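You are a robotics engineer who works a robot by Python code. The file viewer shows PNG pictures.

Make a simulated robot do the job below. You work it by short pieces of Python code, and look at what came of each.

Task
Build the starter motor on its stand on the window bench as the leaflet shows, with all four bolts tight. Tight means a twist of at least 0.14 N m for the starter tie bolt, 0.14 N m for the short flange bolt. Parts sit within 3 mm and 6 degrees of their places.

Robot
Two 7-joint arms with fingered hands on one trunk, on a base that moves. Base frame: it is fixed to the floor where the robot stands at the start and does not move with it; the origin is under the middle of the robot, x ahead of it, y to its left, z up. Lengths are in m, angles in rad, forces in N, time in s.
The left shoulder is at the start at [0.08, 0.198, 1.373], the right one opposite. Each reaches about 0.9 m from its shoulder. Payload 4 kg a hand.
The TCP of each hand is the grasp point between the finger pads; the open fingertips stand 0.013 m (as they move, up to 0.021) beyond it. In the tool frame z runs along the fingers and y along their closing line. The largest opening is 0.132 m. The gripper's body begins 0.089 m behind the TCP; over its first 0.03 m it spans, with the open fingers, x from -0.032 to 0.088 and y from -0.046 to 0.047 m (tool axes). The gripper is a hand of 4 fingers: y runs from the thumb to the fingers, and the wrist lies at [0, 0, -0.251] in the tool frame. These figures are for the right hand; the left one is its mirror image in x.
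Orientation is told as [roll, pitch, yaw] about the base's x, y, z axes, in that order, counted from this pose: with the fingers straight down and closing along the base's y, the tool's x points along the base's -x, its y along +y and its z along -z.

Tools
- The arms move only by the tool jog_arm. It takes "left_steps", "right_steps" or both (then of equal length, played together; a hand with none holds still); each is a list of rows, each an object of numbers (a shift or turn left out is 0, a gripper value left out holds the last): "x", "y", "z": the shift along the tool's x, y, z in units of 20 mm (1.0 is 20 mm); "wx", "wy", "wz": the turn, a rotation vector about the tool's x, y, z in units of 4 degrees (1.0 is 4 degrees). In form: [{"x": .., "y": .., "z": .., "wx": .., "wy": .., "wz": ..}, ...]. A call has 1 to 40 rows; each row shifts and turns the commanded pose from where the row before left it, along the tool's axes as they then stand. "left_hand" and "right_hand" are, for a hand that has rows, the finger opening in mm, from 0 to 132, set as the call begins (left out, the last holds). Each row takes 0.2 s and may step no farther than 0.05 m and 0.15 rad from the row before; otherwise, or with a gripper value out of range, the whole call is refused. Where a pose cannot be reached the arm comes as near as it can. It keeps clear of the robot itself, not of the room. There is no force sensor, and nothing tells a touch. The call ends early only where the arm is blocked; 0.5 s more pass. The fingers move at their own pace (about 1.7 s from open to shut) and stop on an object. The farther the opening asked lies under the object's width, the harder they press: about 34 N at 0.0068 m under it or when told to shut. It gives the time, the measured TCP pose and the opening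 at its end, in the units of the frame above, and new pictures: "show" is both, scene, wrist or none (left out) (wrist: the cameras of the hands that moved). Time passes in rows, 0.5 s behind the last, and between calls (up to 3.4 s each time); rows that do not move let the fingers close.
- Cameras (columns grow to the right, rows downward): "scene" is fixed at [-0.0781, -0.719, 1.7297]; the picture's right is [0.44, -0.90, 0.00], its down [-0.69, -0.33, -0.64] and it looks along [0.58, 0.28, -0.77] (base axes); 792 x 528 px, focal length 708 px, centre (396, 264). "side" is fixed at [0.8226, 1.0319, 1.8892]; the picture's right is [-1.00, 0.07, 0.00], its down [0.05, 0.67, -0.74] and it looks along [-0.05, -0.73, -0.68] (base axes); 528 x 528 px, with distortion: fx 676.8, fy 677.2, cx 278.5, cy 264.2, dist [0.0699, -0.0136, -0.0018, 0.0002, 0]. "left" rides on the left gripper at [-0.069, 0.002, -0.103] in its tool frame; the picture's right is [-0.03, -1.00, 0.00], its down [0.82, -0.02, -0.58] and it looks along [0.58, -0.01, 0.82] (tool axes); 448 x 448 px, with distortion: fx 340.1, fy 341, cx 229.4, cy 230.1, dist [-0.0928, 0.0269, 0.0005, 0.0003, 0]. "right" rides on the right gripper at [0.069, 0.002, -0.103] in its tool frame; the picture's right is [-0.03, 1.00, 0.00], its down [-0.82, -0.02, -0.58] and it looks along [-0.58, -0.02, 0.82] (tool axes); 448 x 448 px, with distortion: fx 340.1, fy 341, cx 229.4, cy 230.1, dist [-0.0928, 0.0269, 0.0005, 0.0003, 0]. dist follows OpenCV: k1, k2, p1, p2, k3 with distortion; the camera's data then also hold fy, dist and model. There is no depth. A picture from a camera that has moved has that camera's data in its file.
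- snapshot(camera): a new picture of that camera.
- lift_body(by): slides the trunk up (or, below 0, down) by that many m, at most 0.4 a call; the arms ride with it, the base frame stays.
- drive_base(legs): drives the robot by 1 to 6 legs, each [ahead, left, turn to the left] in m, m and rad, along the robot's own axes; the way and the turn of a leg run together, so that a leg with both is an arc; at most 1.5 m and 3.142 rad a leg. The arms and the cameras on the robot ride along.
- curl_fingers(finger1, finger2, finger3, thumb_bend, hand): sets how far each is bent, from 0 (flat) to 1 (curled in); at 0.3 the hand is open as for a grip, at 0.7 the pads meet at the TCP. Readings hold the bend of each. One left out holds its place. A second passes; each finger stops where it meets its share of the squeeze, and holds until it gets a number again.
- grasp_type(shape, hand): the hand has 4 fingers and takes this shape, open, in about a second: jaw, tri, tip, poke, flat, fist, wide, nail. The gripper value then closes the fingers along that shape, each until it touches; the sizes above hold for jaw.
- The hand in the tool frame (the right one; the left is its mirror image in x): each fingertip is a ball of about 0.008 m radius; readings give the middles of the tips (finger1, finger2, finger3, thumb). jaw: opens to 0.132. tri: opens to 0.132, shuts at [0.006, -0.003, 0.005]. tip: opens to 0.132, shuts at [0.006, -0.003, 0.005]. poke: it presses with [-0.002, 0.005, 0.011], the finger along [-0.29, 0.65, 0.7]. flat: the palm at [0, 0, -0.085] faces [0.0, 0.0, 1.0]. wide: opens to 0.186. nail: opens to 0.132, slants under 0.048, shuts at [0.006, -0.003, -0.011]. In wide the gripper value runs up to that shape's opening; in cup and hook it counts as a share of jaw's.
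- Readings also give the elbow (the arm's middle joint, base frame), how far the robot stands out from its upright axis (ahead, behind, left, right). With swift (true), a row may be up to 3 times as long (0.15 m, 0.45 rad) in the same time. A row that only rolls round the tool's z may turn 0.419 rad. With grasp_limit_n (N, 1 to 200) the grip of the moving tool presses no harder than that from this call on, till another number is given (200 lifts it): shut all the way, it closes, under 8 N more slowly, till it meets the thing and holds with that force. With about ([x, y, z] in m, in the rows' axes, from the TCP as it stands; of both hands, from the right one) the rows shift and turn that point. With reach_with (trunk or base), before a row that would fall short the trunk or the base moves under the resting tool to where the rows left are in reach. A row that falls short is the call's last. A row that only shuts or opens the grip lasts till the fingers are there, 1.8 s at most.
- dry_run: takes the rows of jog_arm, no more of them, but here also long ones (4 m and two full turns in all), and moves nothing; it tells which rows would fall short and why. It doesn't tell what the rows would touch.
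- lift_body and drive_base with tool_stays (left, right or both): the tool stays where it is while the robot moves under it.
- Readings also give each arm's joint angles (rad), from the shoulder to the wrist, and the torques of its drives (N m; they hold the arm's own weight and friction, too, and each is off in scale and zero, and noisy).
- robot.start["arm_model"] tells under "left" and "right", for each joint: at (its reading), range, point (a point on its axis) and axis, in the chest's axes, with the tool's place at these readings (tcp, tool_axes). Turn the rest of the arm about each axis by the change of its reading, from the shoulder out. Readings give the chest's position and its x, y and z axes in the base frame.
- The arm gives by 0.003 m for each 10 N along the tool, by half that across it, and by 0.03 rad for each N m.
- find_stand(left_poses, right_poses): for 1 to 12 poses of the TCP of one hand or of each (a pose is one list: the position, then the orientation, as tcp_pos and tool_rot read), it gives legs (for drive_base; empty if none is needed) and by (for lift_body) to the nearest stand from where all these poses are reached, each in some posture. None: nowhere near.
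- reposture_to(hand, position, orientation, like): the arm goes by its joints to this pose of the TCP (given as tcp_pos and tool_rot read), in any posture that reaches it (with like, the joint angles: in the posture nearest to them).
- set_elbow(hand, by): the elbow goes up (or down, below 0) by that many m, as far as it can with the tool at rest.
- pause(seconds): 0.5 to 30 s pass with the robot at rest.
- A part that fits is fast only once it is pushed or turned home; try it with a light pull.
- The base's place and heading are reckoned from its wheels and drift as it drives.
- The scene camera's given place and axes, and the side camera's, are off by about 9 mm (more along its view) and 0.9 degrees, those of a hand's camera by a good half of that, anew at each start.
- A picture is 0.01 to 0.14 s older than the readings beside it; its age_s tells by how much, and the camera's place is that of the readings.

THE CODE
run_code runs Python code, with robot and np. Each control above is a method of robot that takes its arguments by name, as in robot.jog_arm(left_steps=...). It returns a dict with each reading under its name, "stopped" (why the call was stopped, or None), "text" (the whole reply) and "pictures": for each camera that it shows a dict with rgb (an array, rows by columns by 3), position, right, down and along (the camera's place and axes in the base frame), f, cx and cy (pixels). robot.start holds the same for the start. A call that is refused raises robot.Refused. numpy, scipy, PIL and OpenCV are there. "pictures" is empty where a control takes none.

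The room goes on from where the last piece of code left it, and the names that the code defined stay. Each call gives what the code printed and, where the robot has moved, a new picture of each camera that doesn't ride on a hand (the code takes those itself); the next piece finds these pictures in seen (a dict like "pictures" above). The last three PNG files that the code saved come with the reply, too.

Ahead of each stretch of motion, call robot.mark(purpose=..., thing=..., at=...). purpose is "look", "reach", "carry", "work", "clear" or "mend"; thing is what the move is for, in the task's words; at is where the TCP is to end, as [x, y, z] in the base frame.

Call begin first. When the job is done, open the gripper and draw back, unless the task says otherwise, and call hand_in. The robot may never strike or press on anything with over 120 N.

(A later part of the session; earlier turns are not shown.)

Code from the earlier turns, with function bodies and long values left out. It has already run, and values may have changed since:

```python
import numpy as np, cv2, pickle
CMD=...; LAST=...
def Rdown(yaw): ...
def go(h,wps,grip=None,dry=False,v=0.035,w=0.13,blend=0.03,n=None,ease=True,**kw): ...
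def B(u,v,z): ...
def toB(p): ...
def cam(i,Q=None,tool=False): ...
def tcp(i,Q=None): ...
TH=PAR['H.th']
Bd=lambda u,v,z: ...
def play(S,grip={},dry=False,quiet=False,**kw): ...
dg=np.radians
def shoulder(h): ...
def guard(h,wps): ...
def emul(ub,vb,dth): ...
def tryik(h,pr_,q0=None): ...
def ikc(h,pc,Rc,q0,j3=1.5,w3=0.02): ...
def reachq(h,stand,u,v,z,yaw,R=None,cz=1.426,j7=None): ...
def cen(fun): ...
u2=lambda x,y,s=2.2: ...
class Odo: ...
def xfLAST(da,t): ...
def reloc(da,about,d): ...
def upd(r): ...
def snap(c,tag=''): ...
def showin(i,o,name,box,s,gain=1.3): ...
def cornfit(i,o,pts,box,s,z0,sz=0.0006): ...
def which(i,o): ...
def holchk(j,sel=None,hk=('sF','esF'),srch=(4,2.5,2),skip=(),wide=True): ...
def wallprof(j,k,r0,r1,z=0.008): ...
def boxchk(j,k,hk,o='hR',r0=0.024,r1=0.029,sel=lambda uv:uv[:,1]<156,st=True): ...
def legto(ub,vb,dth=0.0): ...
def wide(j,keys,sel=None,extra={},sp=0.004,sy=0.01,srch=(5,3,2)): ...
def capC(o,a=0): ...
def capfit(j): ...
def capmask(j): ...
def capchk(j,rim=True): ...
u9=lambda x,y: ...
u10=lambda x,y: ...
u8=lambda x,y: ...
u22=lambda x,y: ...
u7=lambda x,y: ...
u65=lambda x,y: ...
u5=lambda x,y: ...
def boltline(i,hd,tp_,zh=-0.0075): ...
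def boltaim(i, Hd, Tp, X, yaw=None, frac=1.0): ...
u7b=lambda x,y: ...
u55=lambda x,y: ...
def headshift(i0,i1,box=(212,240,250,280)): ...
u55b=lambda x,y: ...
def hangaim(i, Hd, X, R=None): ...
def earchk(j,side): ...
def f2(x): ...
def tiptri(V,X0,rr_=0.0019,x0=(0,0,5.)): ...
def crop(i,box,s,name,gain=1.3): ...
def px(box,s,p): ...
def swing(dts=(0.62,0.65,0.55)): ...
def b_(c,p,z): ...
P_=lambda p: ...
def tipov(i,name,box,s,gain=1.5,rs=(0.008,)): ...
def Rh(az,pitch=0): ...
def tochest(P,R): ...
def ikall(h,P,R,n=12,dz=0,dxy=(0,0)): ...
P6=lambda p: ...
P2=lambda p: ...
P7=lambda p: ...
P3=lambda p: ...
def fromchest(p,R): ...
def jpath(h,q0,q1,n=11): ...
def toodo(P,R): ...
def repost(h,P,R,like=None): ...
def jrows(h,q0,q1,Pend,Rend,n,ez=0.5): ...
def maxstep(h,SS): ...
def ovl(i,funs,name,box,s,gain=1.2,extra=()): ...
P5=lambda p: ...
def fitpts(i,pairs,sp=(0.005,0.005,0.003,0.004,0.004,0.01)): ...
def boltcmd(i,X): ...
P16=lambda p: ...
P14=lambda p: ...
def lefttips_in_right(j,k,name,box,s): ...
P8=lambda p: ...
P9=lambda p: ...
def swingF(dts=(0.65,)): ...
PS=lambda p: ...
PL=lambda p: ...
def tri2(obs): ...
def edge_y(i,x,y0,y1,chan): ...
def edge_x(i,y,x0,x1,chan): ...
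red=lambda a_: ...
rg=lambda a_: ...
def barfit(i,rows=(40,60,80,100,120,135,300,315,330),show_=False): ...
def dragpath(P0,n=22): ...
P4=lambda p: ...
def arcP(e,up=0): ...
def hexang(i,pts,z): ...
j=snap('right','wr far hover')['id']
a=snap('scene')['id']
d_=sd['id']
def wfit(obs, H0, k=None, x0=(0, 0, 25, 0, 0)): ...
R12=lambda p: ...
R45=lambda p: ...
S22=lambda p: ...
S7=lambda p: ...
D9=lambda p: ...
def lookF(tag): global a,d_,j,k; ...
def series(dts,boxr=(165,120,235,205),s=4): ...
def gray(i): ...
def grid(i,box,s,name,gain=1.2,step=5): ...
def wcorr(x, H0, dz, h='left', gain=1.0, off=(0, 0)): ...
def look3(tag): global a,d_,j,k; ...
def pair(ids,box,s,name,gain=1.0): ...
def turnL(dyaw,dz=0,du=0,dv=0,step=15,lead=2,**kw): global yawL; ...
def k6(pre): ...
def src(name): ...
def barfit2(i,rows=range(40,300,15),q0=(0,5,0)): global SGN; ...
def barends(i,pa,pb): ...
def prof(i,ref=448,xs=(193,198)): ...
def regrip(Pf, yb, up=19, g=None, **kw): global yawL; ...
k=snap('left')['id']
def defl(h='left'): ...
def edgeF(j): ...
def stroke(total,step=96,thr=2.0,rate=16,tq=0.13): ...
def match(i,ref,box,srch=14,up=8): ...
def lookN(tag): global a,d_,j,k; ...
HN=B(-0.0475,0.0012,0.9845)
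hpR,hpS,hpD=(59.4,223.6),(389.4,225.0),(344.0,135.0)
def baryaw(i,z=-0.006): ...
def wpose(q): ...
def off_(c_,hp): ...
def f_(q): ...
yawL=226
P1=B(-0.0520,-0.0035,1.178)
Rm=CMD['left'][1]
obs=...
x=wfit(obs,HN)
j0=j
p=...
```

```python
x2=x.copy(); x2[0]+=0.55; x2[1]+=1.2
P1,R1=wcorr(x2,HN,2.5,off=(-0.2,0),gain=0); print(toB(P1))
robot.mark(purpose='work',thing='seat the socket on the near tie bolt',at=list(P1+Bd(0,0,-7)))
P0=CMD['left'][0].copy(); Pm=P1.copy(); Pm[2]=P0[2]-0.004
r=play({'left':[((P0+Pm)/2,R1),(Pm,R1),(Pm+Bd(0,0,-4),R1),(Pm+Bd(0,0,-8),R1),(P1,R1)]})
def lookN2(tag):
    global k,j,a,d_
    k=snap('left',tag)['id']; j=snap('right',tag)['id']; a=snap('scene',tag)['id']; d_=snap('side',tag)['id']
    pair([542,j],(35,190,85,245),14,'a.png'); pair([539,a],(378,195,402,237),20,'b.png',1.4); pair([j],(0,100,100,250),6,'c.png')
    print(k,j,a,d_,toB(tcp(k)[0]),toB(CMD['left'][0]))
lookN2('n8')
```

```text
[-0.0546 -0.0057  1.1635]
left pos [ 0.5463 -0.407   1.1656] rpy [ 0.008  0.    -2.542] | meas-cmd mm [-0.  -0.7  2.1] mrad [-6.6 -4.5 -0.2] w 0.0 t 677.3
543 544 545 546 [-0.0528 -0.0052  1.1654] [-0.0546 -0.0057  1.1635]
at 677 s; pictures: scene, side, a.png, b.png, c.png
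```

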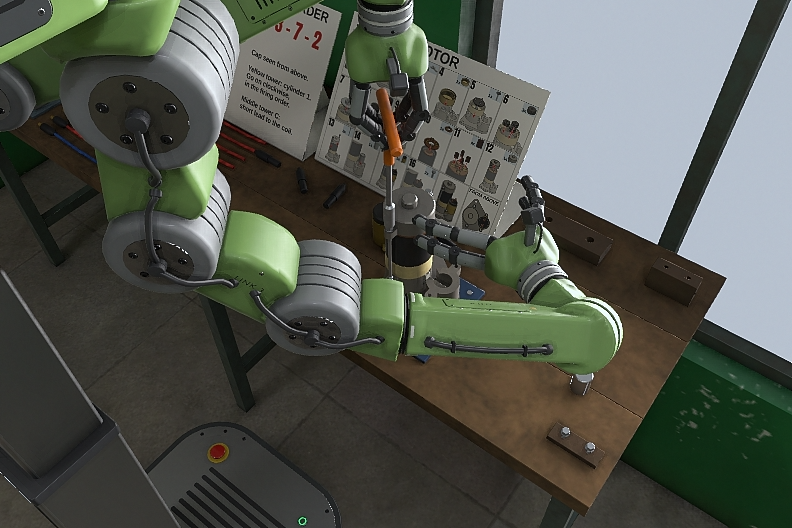

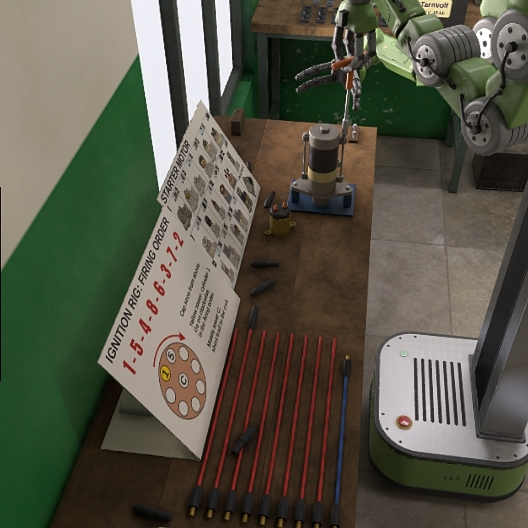

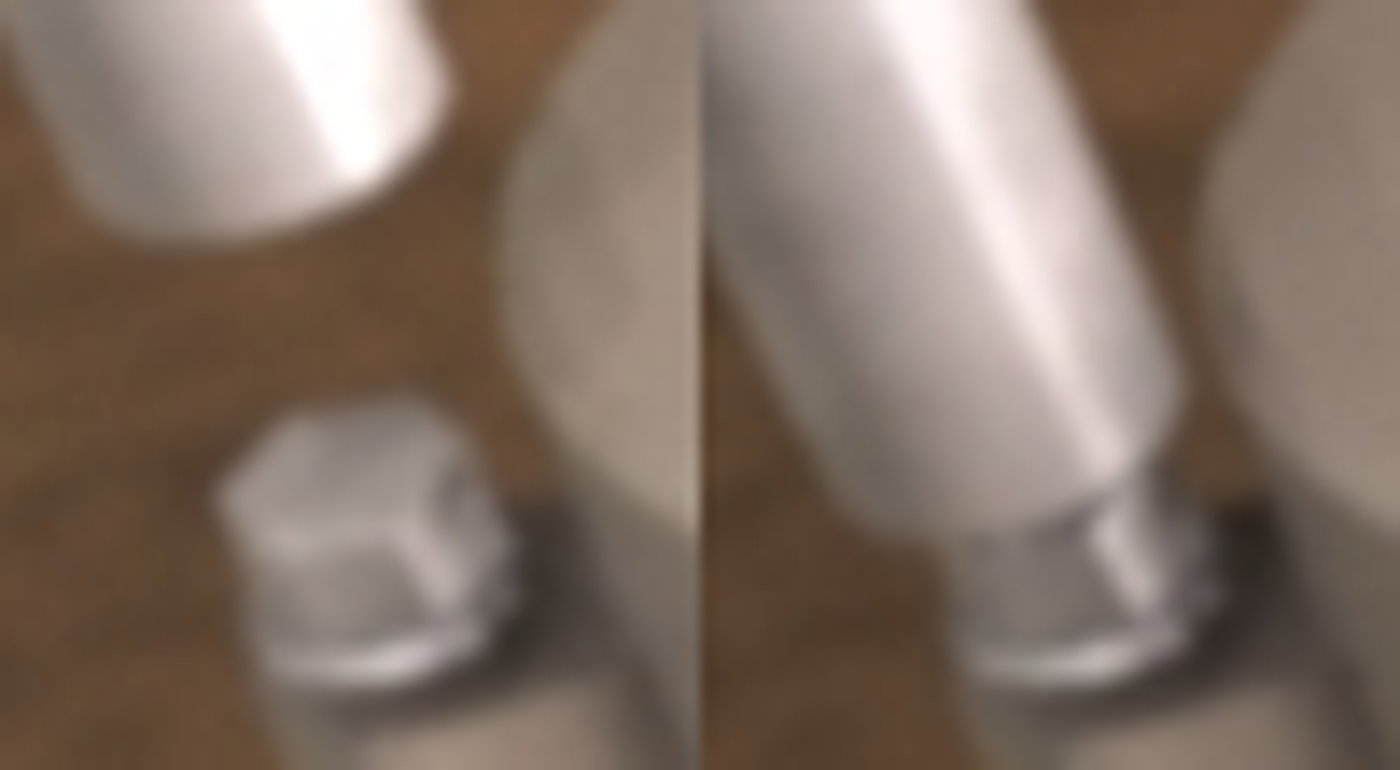

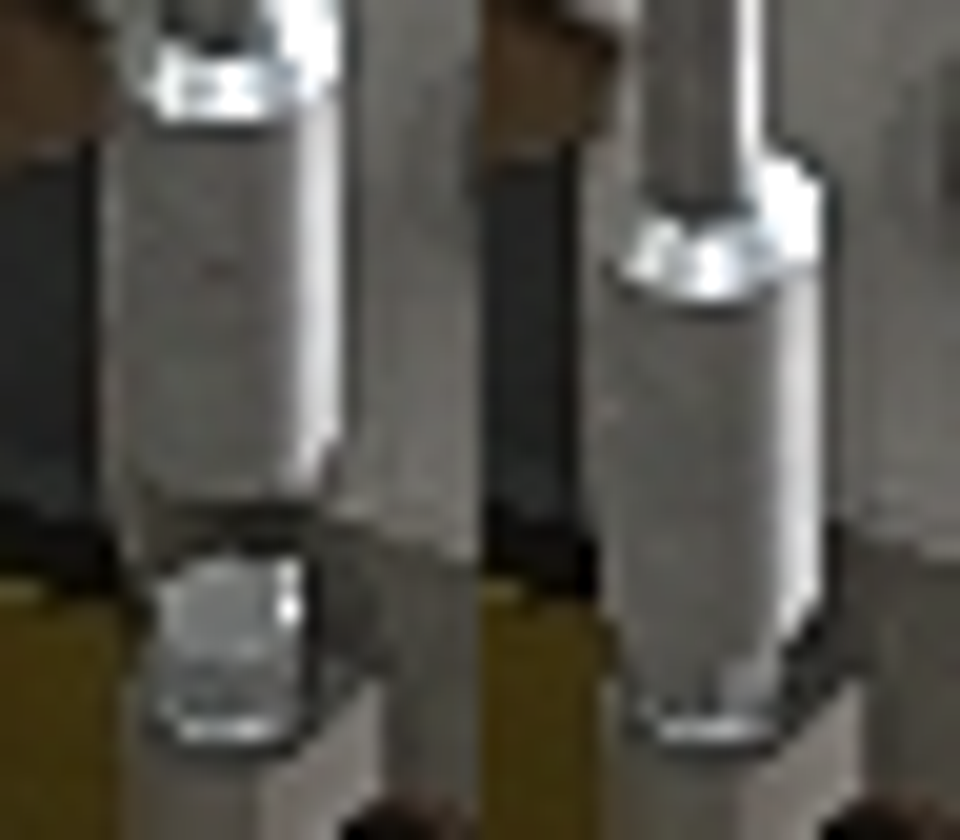

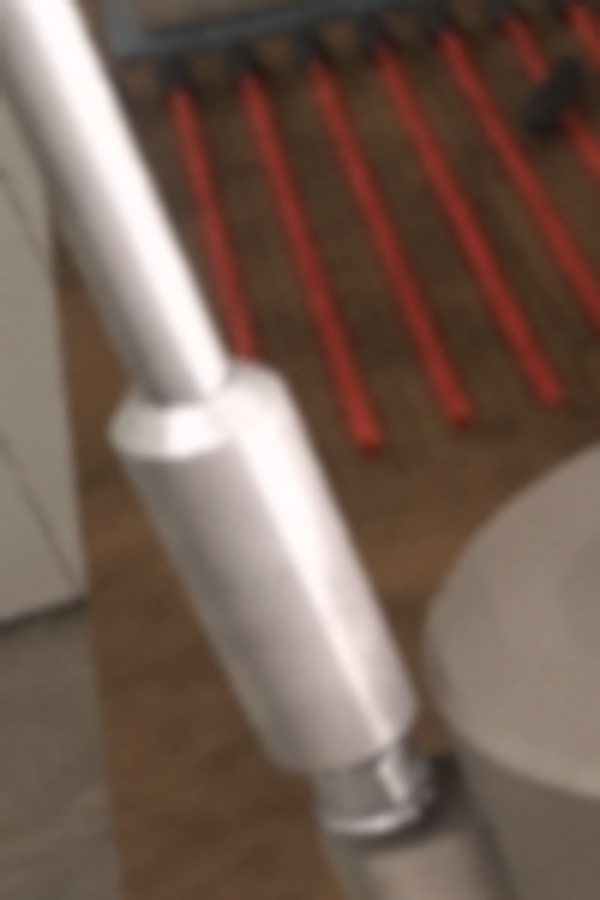

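```python
P0=CMD['left'][0].copy()
r=play({'left':[(P0+Bd(0.8,1.1,-0.7),R1),(P0+Bd(0.8,1.1,-1.5),R1)]})
lookN2('n9')
```

```text
left pos [ 0.5472 -0.4045  1.163 ] rpy [ 0.008  0.    -2.542] | meas-cmd mm [-0.1  0.9  1. ] mrad [-6.6 -4.5 -0.2] w 0.0 t 678.0
547 548 549 550 [-0.0528 -0.004   1.1629] [-0.0538 -0.0046  1.162 ]
at 678 s; pictures: scene, side, a.png, b.png, c.png
```

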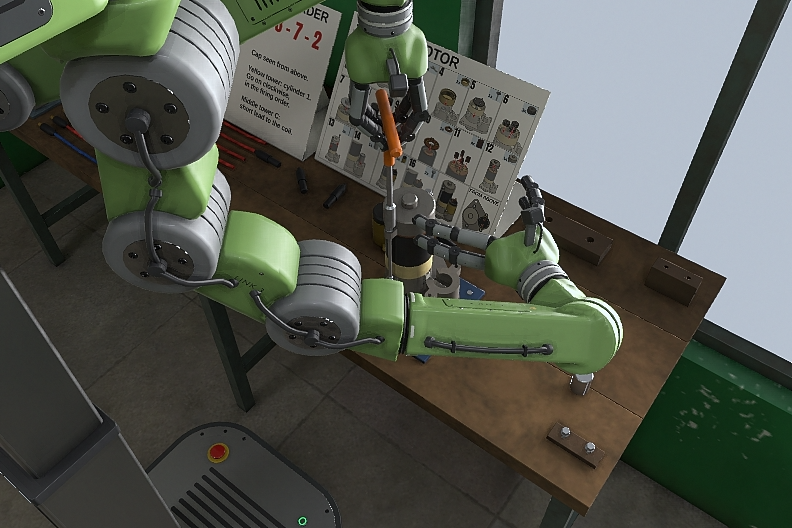

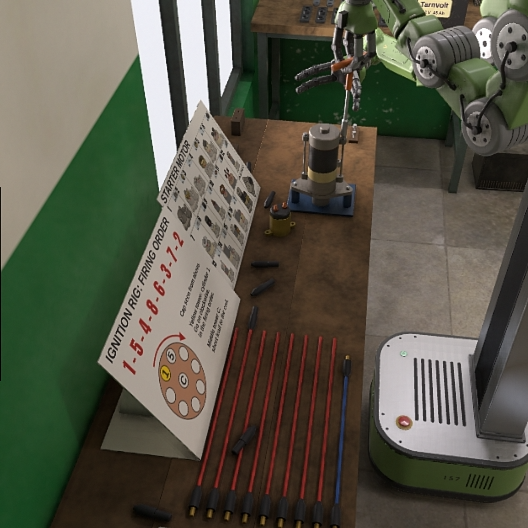

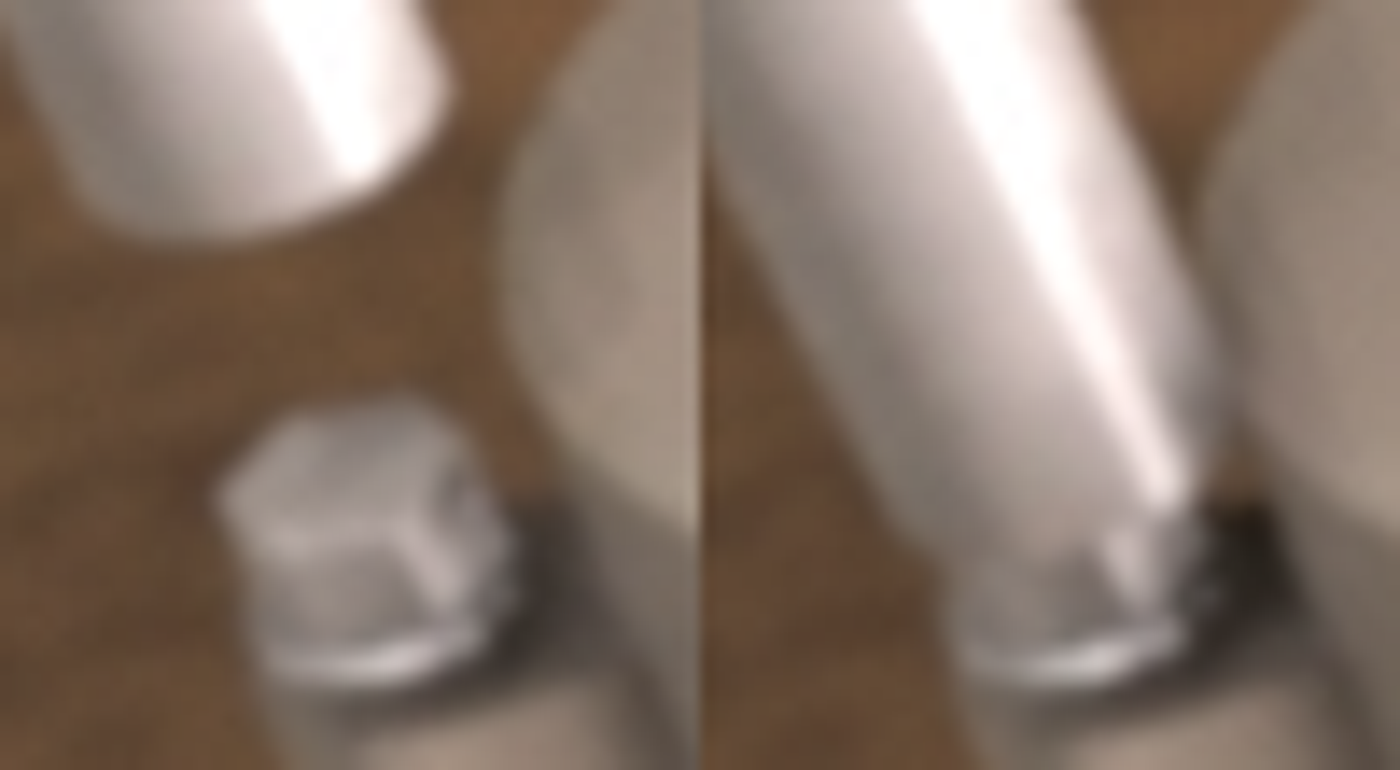

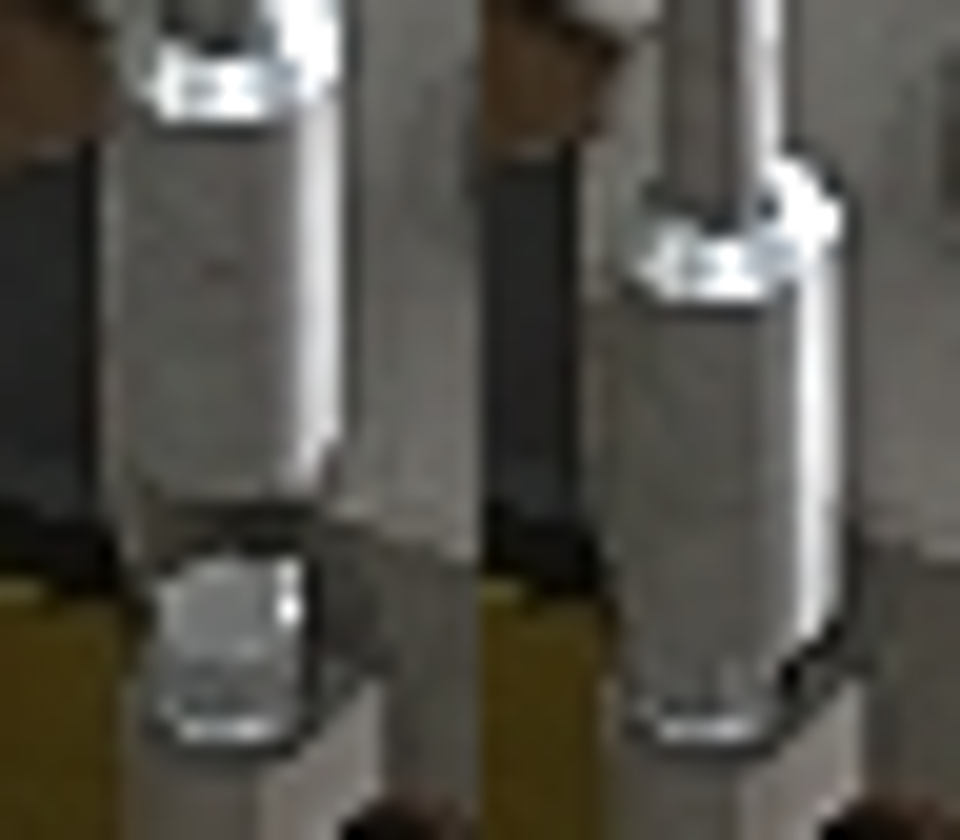

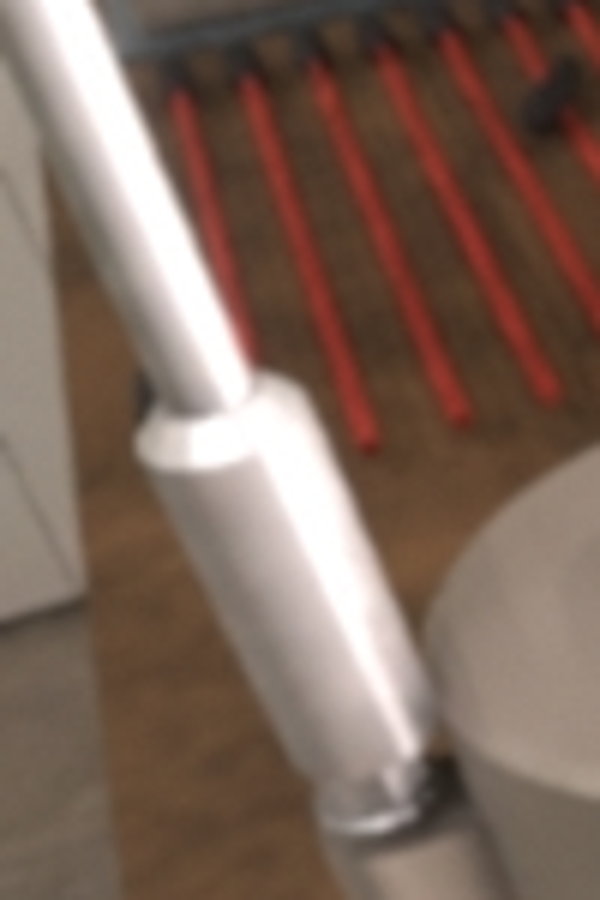

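```python
def sockoff(jn,an,ref=(548,549),base=(0.9,-1.2)):
    dr=match(jn,ref[0],(20,158,54,186),10); ds=match(an,ref[1],(383,200,398,214),6)
    du=(dr[0]*0.917-dr[1]*0.4)/1.85*1.22; w=ds[0]/0.78*1.2; dv=(0.61*du-w)/0.79
    al=(dr[0]*0.4+dr[1]*0.917)
    return round(base[0]+du,2),round(base[1]+dv,2),'along px',round(al,2),dr,ds
print(sockoff(544,545))
for dt in (0.5,0.7,0.6):
    upd(robot.pause(seconds=dt)); jn=snap('right')['id']; an=snap('scene')['id']; print(LAST['t'],sockoff(jn,an))
```

```text
(-0.96, -1.17, 'along px', -3.55, (-4.0, -2.125, 0.99), (-0.75, -0.25, 0.94))
678.5 (0.64, -0.91, 'along px', -0.04, (-0.375, 0.125, 1.0), (-0.25, 0.125, 0.95))
679.2 (0.87, -1.23, 'along px', 0.11, (0.0, 0.125, 1.0), (0.0, 0.0, 0.98))
679.8 (0.79, -1.04, 'along px', 0.06, (-0.125, 0.125, 1.0), (-0.125, 0.0, 0.97))
at 680 s; pictures: scene, side
```

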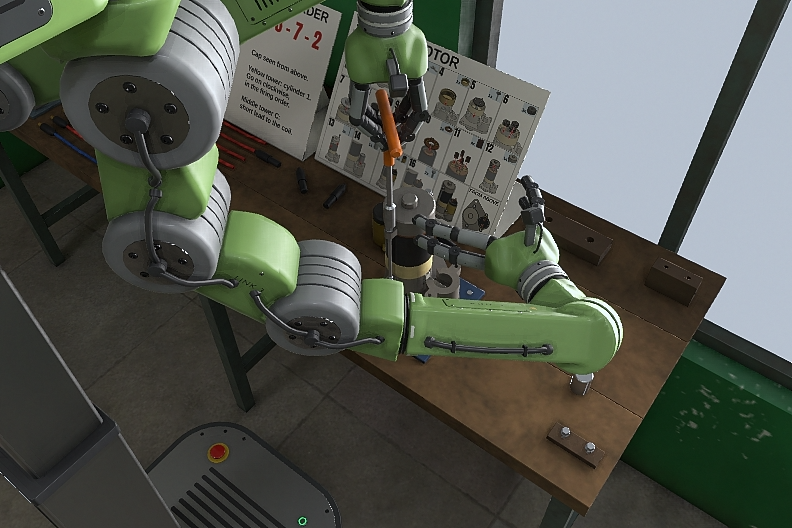

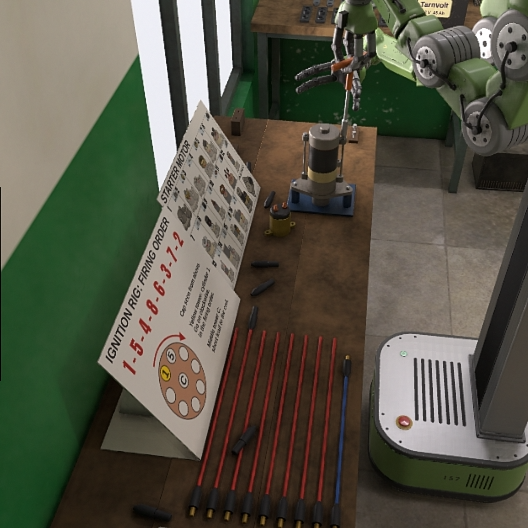

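```python
P0=CMD['left'][0].copy()
r=play({'left':[(P0+Bd(-0.7,1.3,0.3),R1)]})
lookN2('n10'); print(sockoff(j,a))
```

```text
left pos [ 0.5464 -0.4041  1.1629] rpy [ 0.008  0.    -2.542] | meas-cmd mm [-0.4 -0.1  0.6] mrad [-6.6 -4.5 -0.2] w 0.0 t 680.4
557 558 559 560 [-0.0532 -0.0034  1.1632] [-0.0545 -0.0033  1.1623]
(0.3, 0.04, 'along px', -2.3, (-1.75, -1.75, 1.0), (-0.875, -0.5, 0.94))
at 680 s; pictures: scene, side, a.png, b.png, c.png
```

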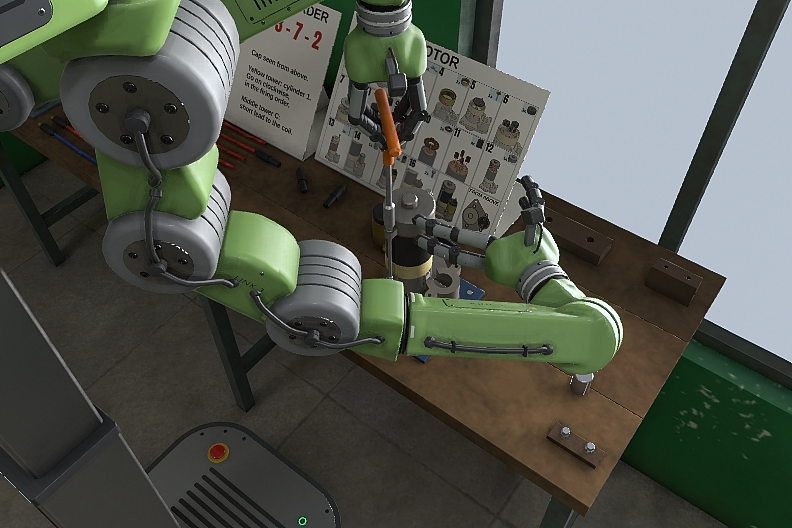

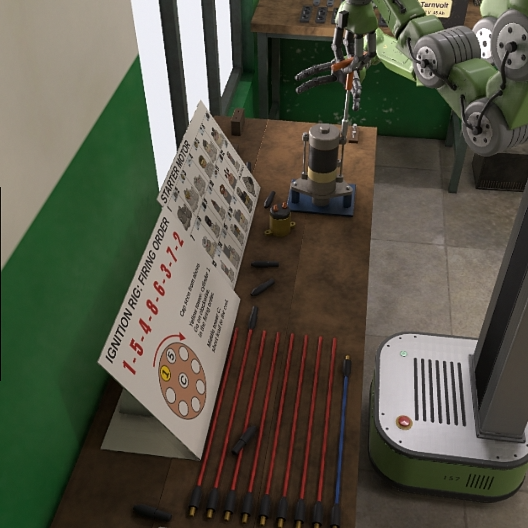

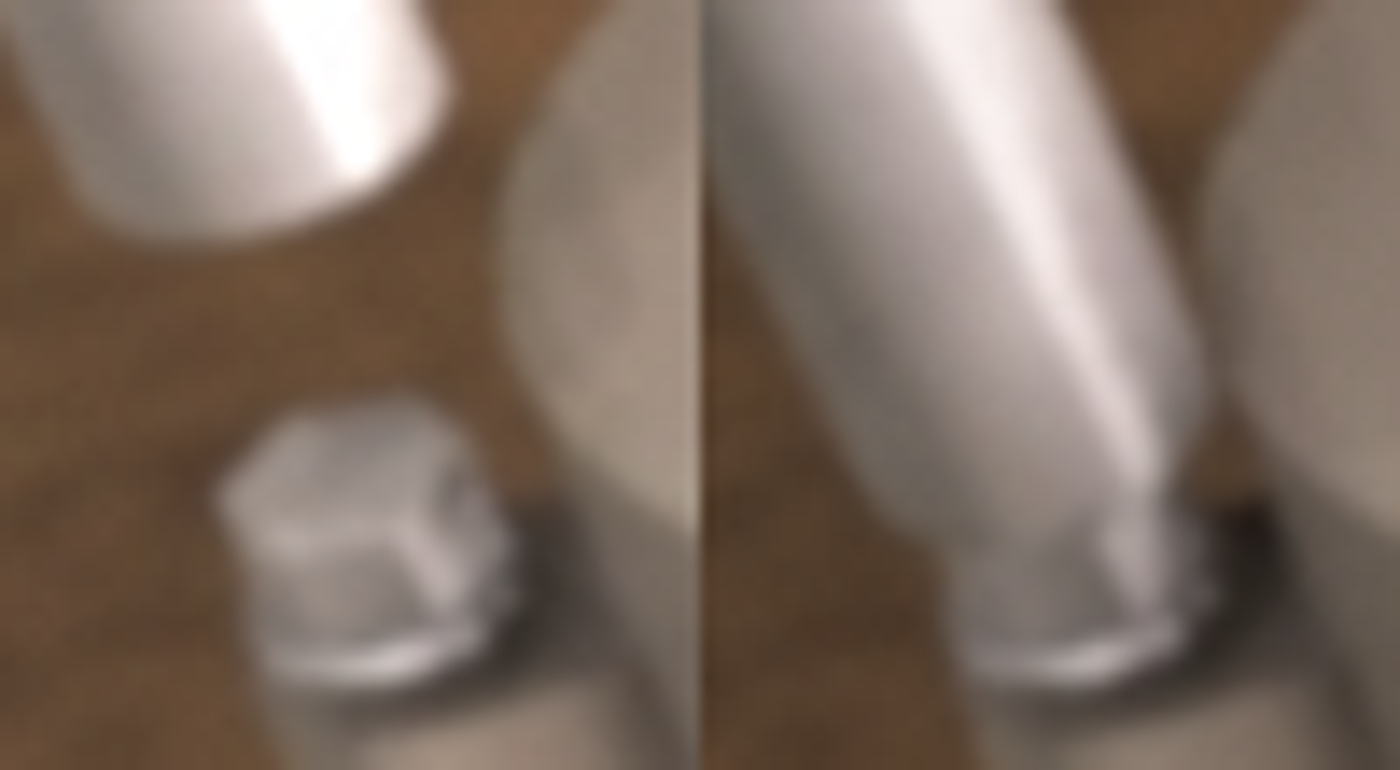

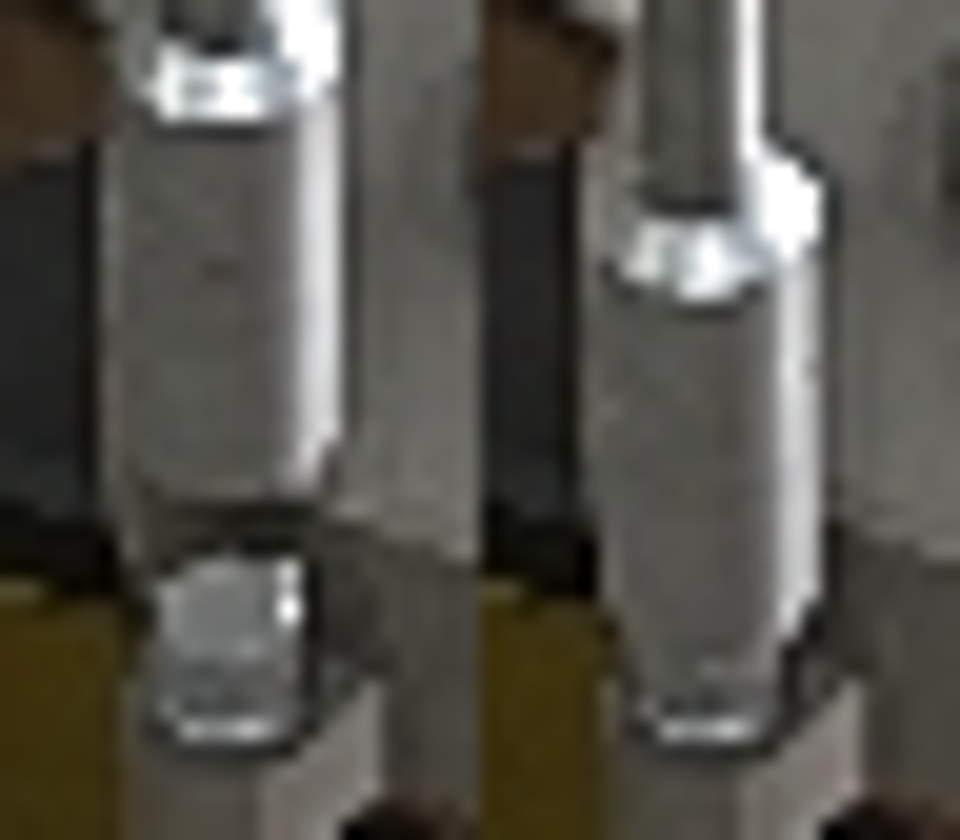

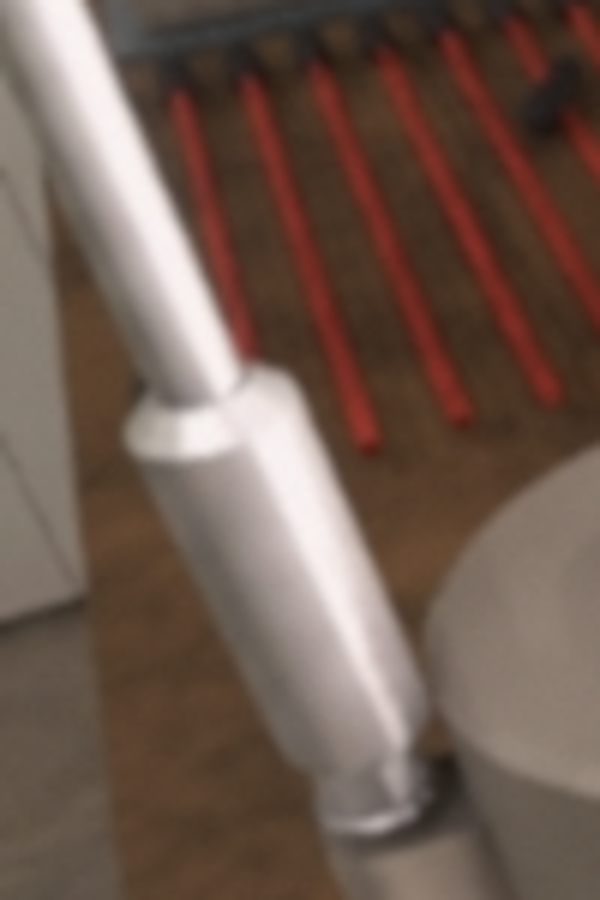

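```python
P0=CMD['left'][0].copy()
r=play({'left':[(P0+Bd(0,0,-2),R1),(P0+Bd(0,0,-4),R1),(P0+Bd(0,0,-6),R1)]})
lookN2('n11'); print(sockoff(j,a),baryaw(k,-0.011))
```

```text
left pos [ 0.5467 -0.4036  1.1573] rpy [ 0.006  0.    -2.542] | meas-cmd mm [-0.1  0.4  1. ] mrad [-5.  -3.4 -0.2] w 0.0 t 681.2
561 562 563 564 [-0.0535 -0.0021  1.1573] [-0.0545 -0.0033  1.1563]
(-0.38, -0.49, 'along px', 8.84, (1.75, 8.875, 0.99), (-0.875, 3.125, 0.96)) (np.float64(-0.0), np.float64(0.81))
at 681 s; pictures: scene, side, a.png, b.png, c.png
```

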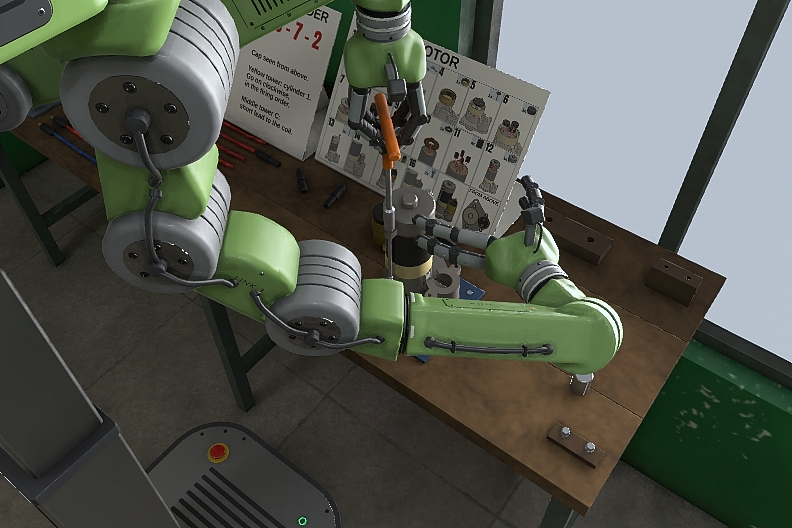

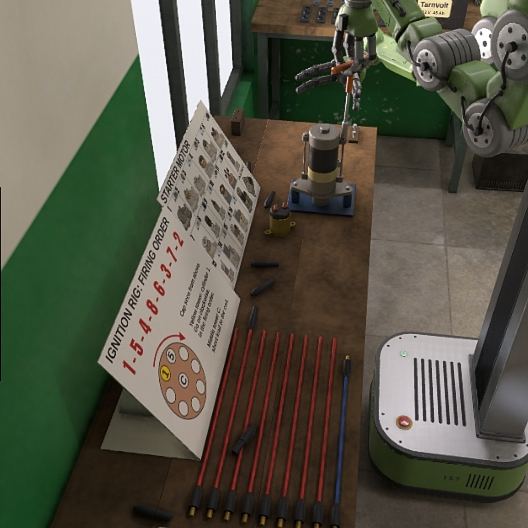

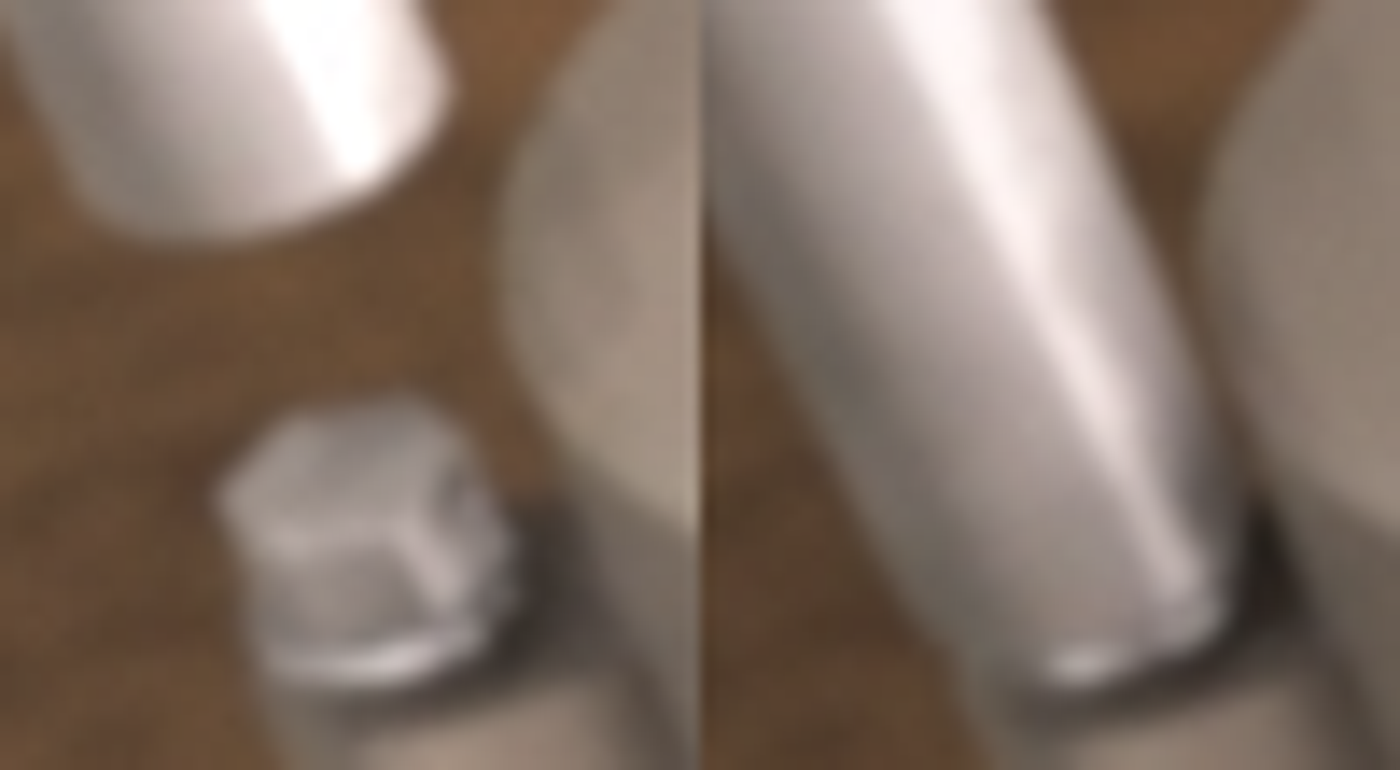

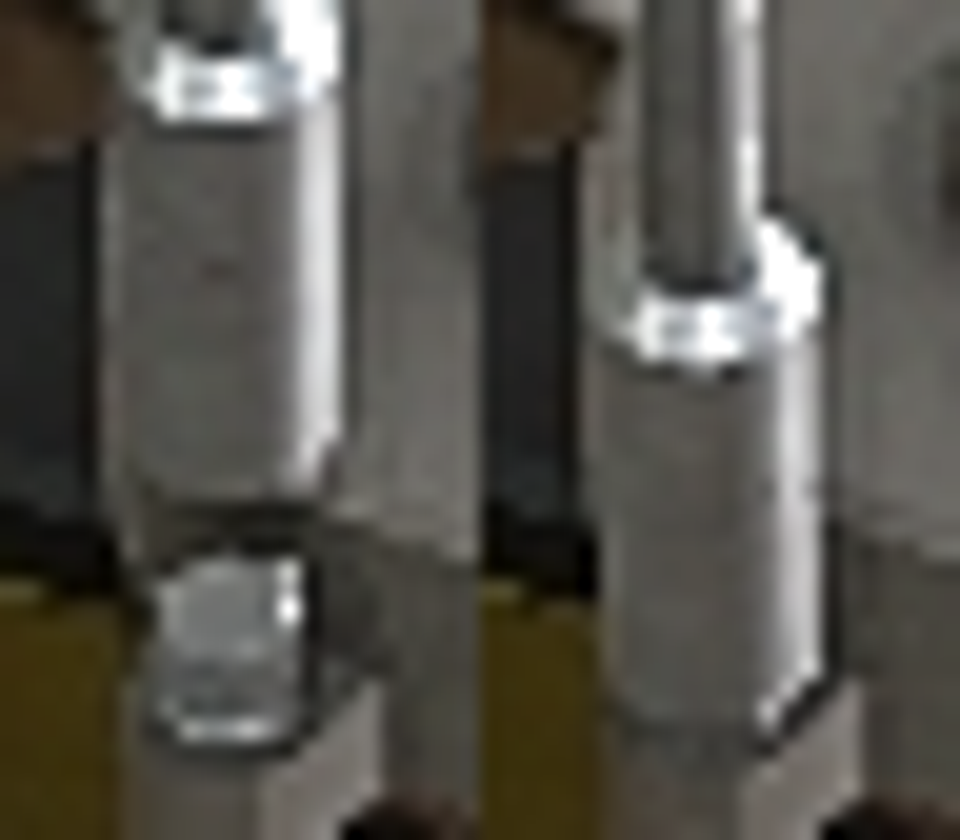

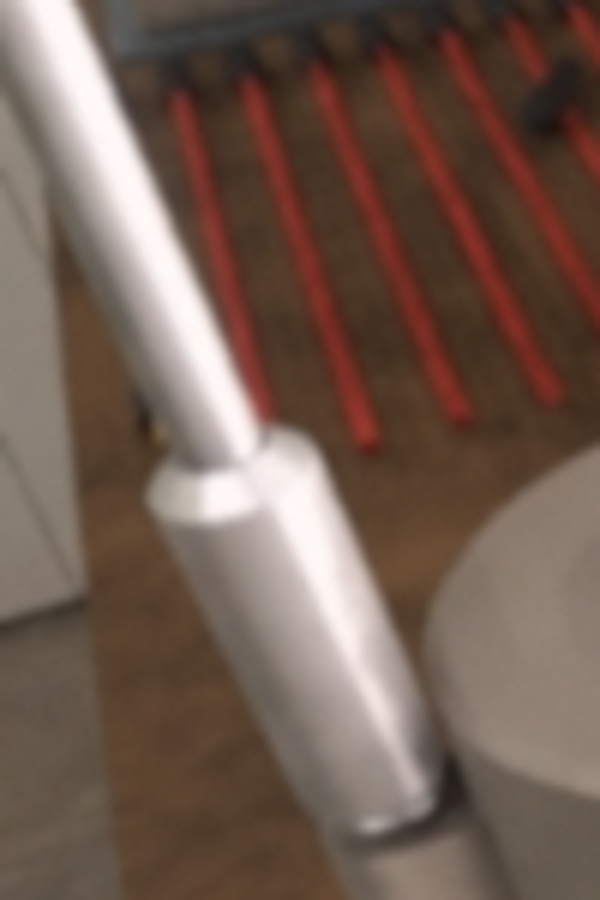

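```python
print(LAST["left joints allow a turn about the tool's z of"],LAST['left_joint angles'])
PfN=B(-0.0493,0.0002,1.171)
robot.mark(purpose='work',thing='turn the near tie bolt in',at=list(B(-0.0493,0.0002,1.154)))
c_=toB(CMD['left'][0])*1000
jn0=j;an0=a
turnL(-290,dz=1154-c_[2],du=-49.3-c_[0],dv=0.2-c_[1],step=16,lead=4)
lookN2('n12'); print(sockoff(j,a),baryaw(k,-0.011)); pair([k],(0,0,448,448),2,'c.png')
print(LAST["left joints allow a turn about the tool's z of"],LAST['left_joint angles'],LAST['left_joint torques'])
```

```text
[5.236, -0.873] [-0.916, 0.178, 1.468, 0.405, 1.913, 2.789, 2.061]
left pos [ 0.5526 -0.3998  1.155 ] rpy [ 0.001 -0.009 -1.322] | meas-cmd mm [-0.   1.9  1. ] mrad [-8.5 -3.2 -1.9] w 0.0 t 685.8
565 566 567 568 [-0.0486  0.0022  1.155 ] [-0.0493  0.0002  1.154 ]
(-0.07, 0.48, 'along px', 10.27, (2.75, 10.0, 0.98), (-1.25, 3.375, 0.9)) (np.float64(12.4), np.float64(0.96))
[0.175, -5.934] [-0.901, 0.22, 1.688, 0.021, 2.175, 2.478, -2.756] [-0.88, 12.56, 13.1, 6.5, -0.01, 0.0, -0.04]
at 686 s; pictures: scene, side, a.png, b.png, c.png
```

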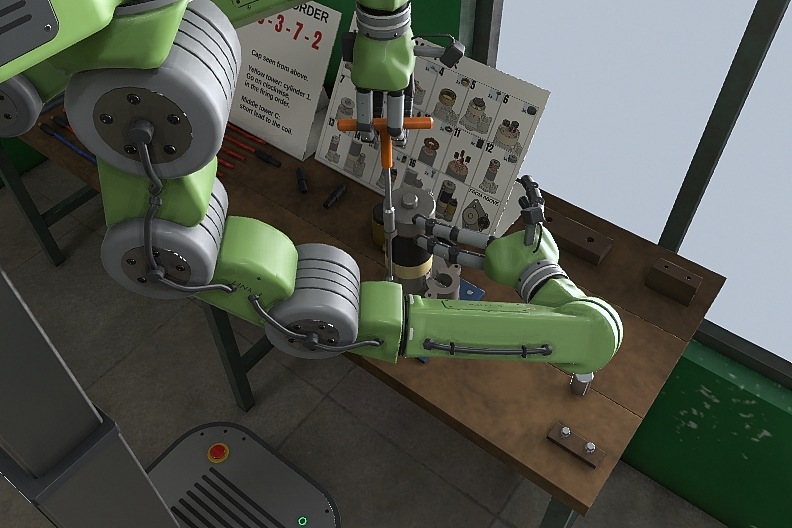

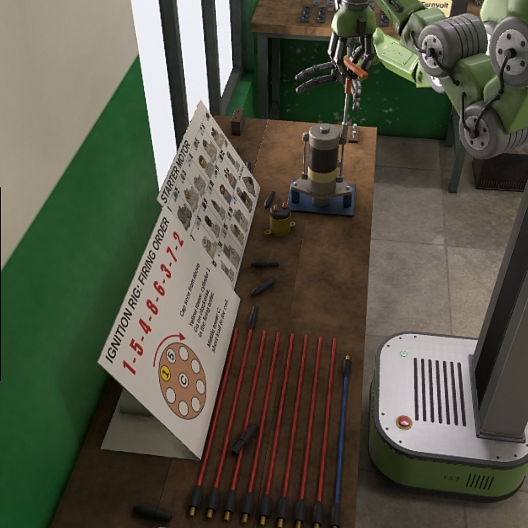

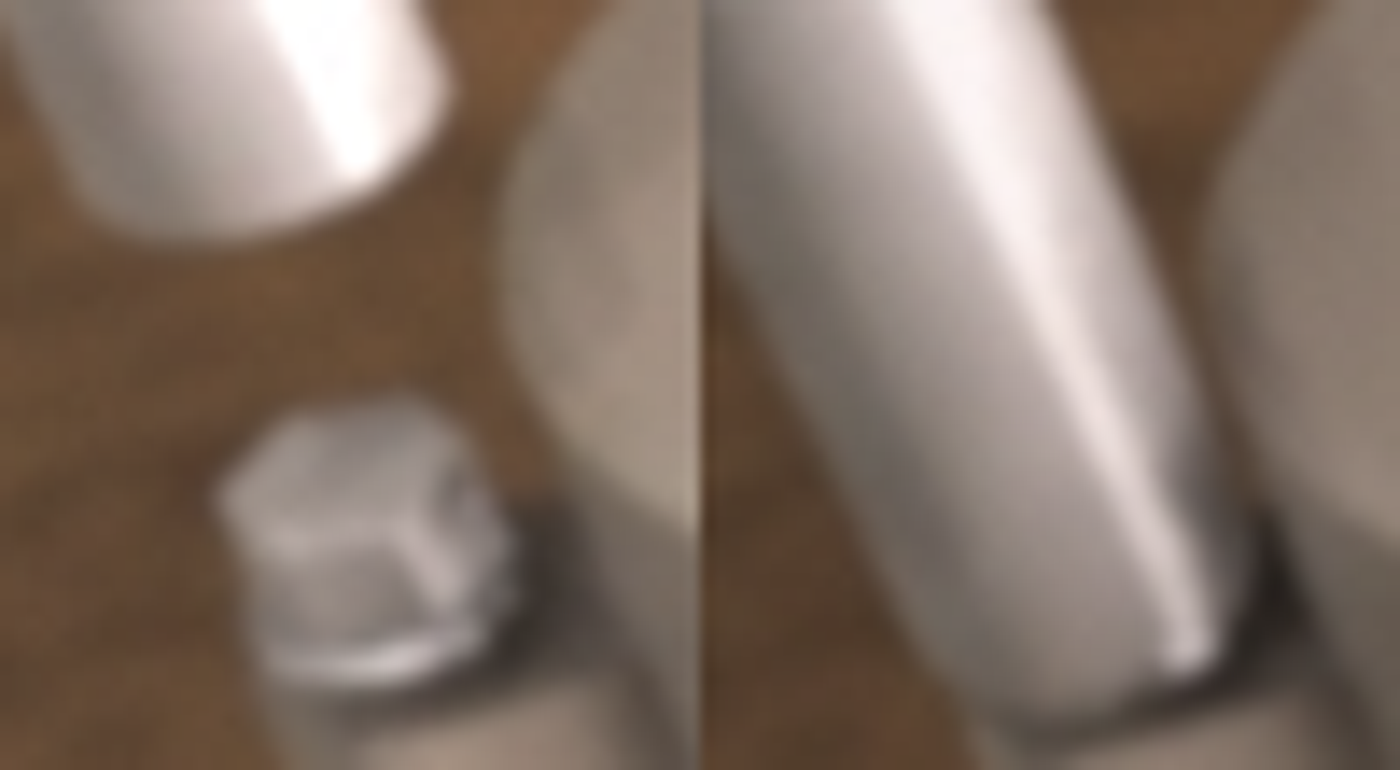

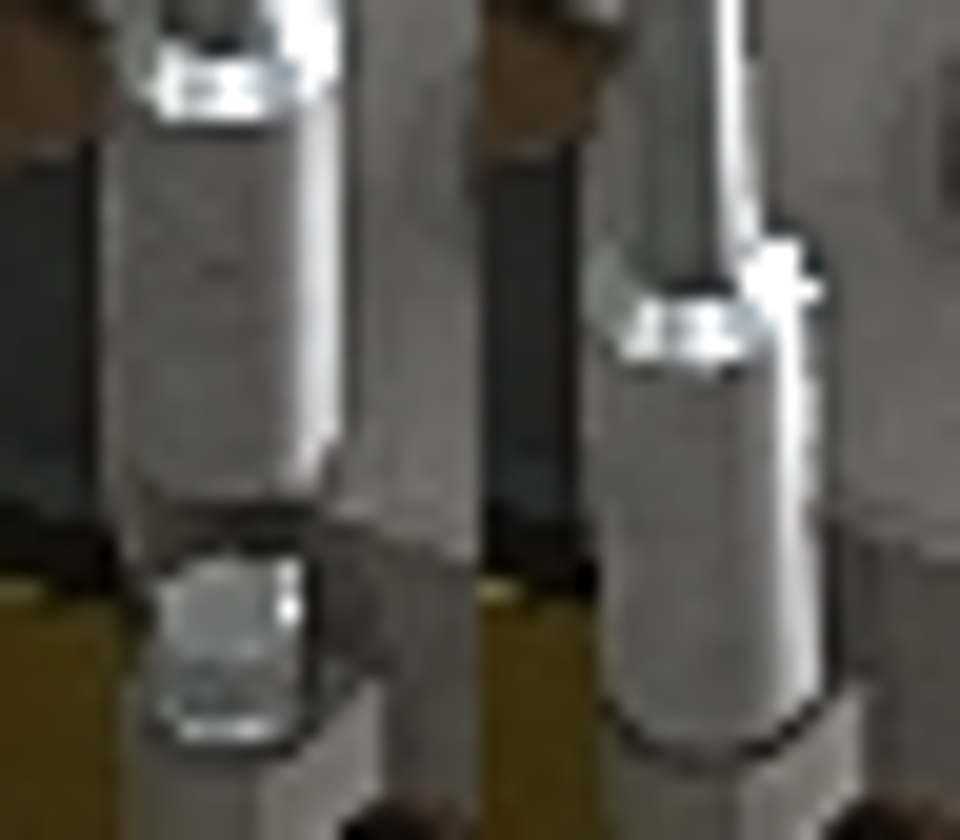

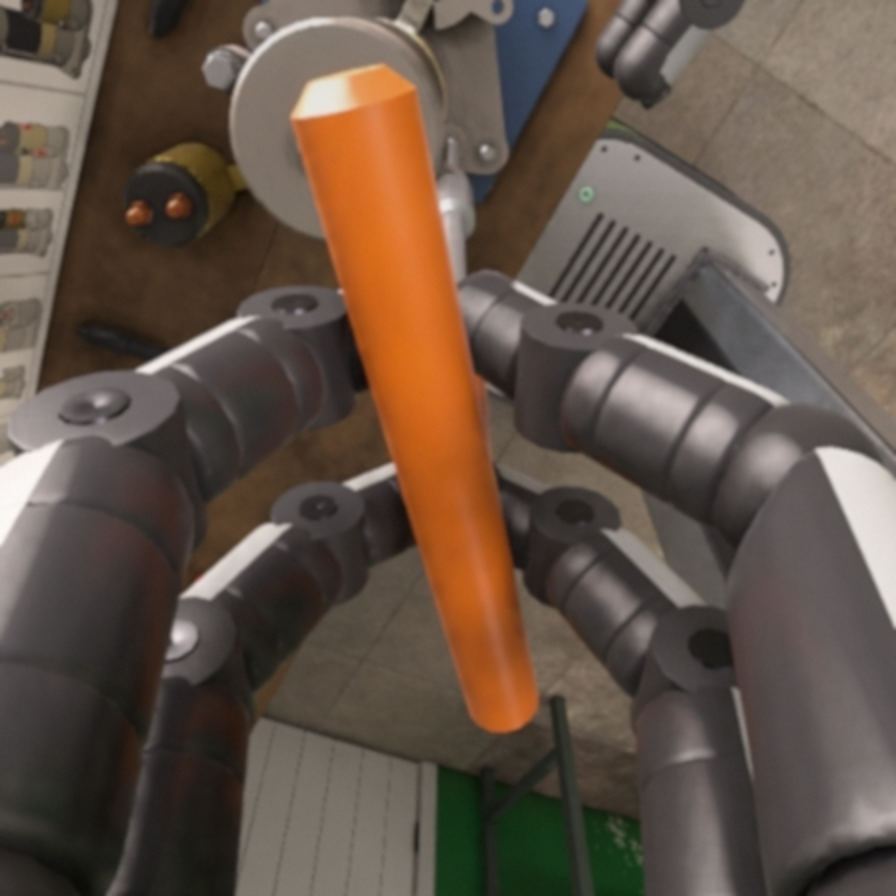

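```python
def cycle(Pf,yb,lag=13,net=180,up=19,pre=0,**kw):
    global yawL
    S=regrip(Pf,yb,up)
    if pre: S=[(CMD['left'][0].copy(),S[0][1])]*pre+S
    y=yawL; tot=net+lag; fr=np.array([0.5,0.9,1,1,1,1,1,1,1,0.9,0.5]); fr=np.cumsum(fr)/fr.sum()
    if net<120: fr=np.arange(1,int(np.ceil(tot/14))+1)/np.ceil(tot/14)
    S+=[(Pf,Rdown(TH+dg(y-tot*f))) for f in fr]; yawL=y-tot
    return play({'left':S},**kw)
def gapN(jn,ref):
    e=match(jn,ref,(62,243,86,258),5); s=match(jn,ref,(22,168,56,194),8); return 'ear',e[:2],'socket',s[:2]
ybar=-51.6; TN=270
robot.mark(purpose='work',thing='turn the near tie bolt in',at=list(PfN))
PfN=B(-0.0493,0.0,1.1722)
r=cycle(PfN,ybar,pre=1,grip={'left':22},grasp_limit_n=14); TN+=180
lookN2('n13'); jN1=j; print(baryaw(k,0.007),LAST['left_joint torques'][6],defl(),gapN(j,566)); pair([k],(0,0,448,448),2,'c.png')
```

```text
left pos [ 0.5525 -0.4019  1.1733] rpy [ 0.002 -0.003 -1.335] | meas-cmd mm [-0.1 -0.   1.1] mrad [-2.4 -2.7 -4.5] w 0.0228 t 691.8
569 570 571 572 [-0.048   0.0012  1.1735] [-0.0493  0.      1.1722]
(np.float64(12.4), np.float64(0.26)) -0.06 (np.float64(38.1), np.float64(37.3)) ('ear', (-0.125, -0.125), 'socket', (1.0, 2.125))
at 692 s; pictures: scene, side, a.png, b.png, c.png
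```

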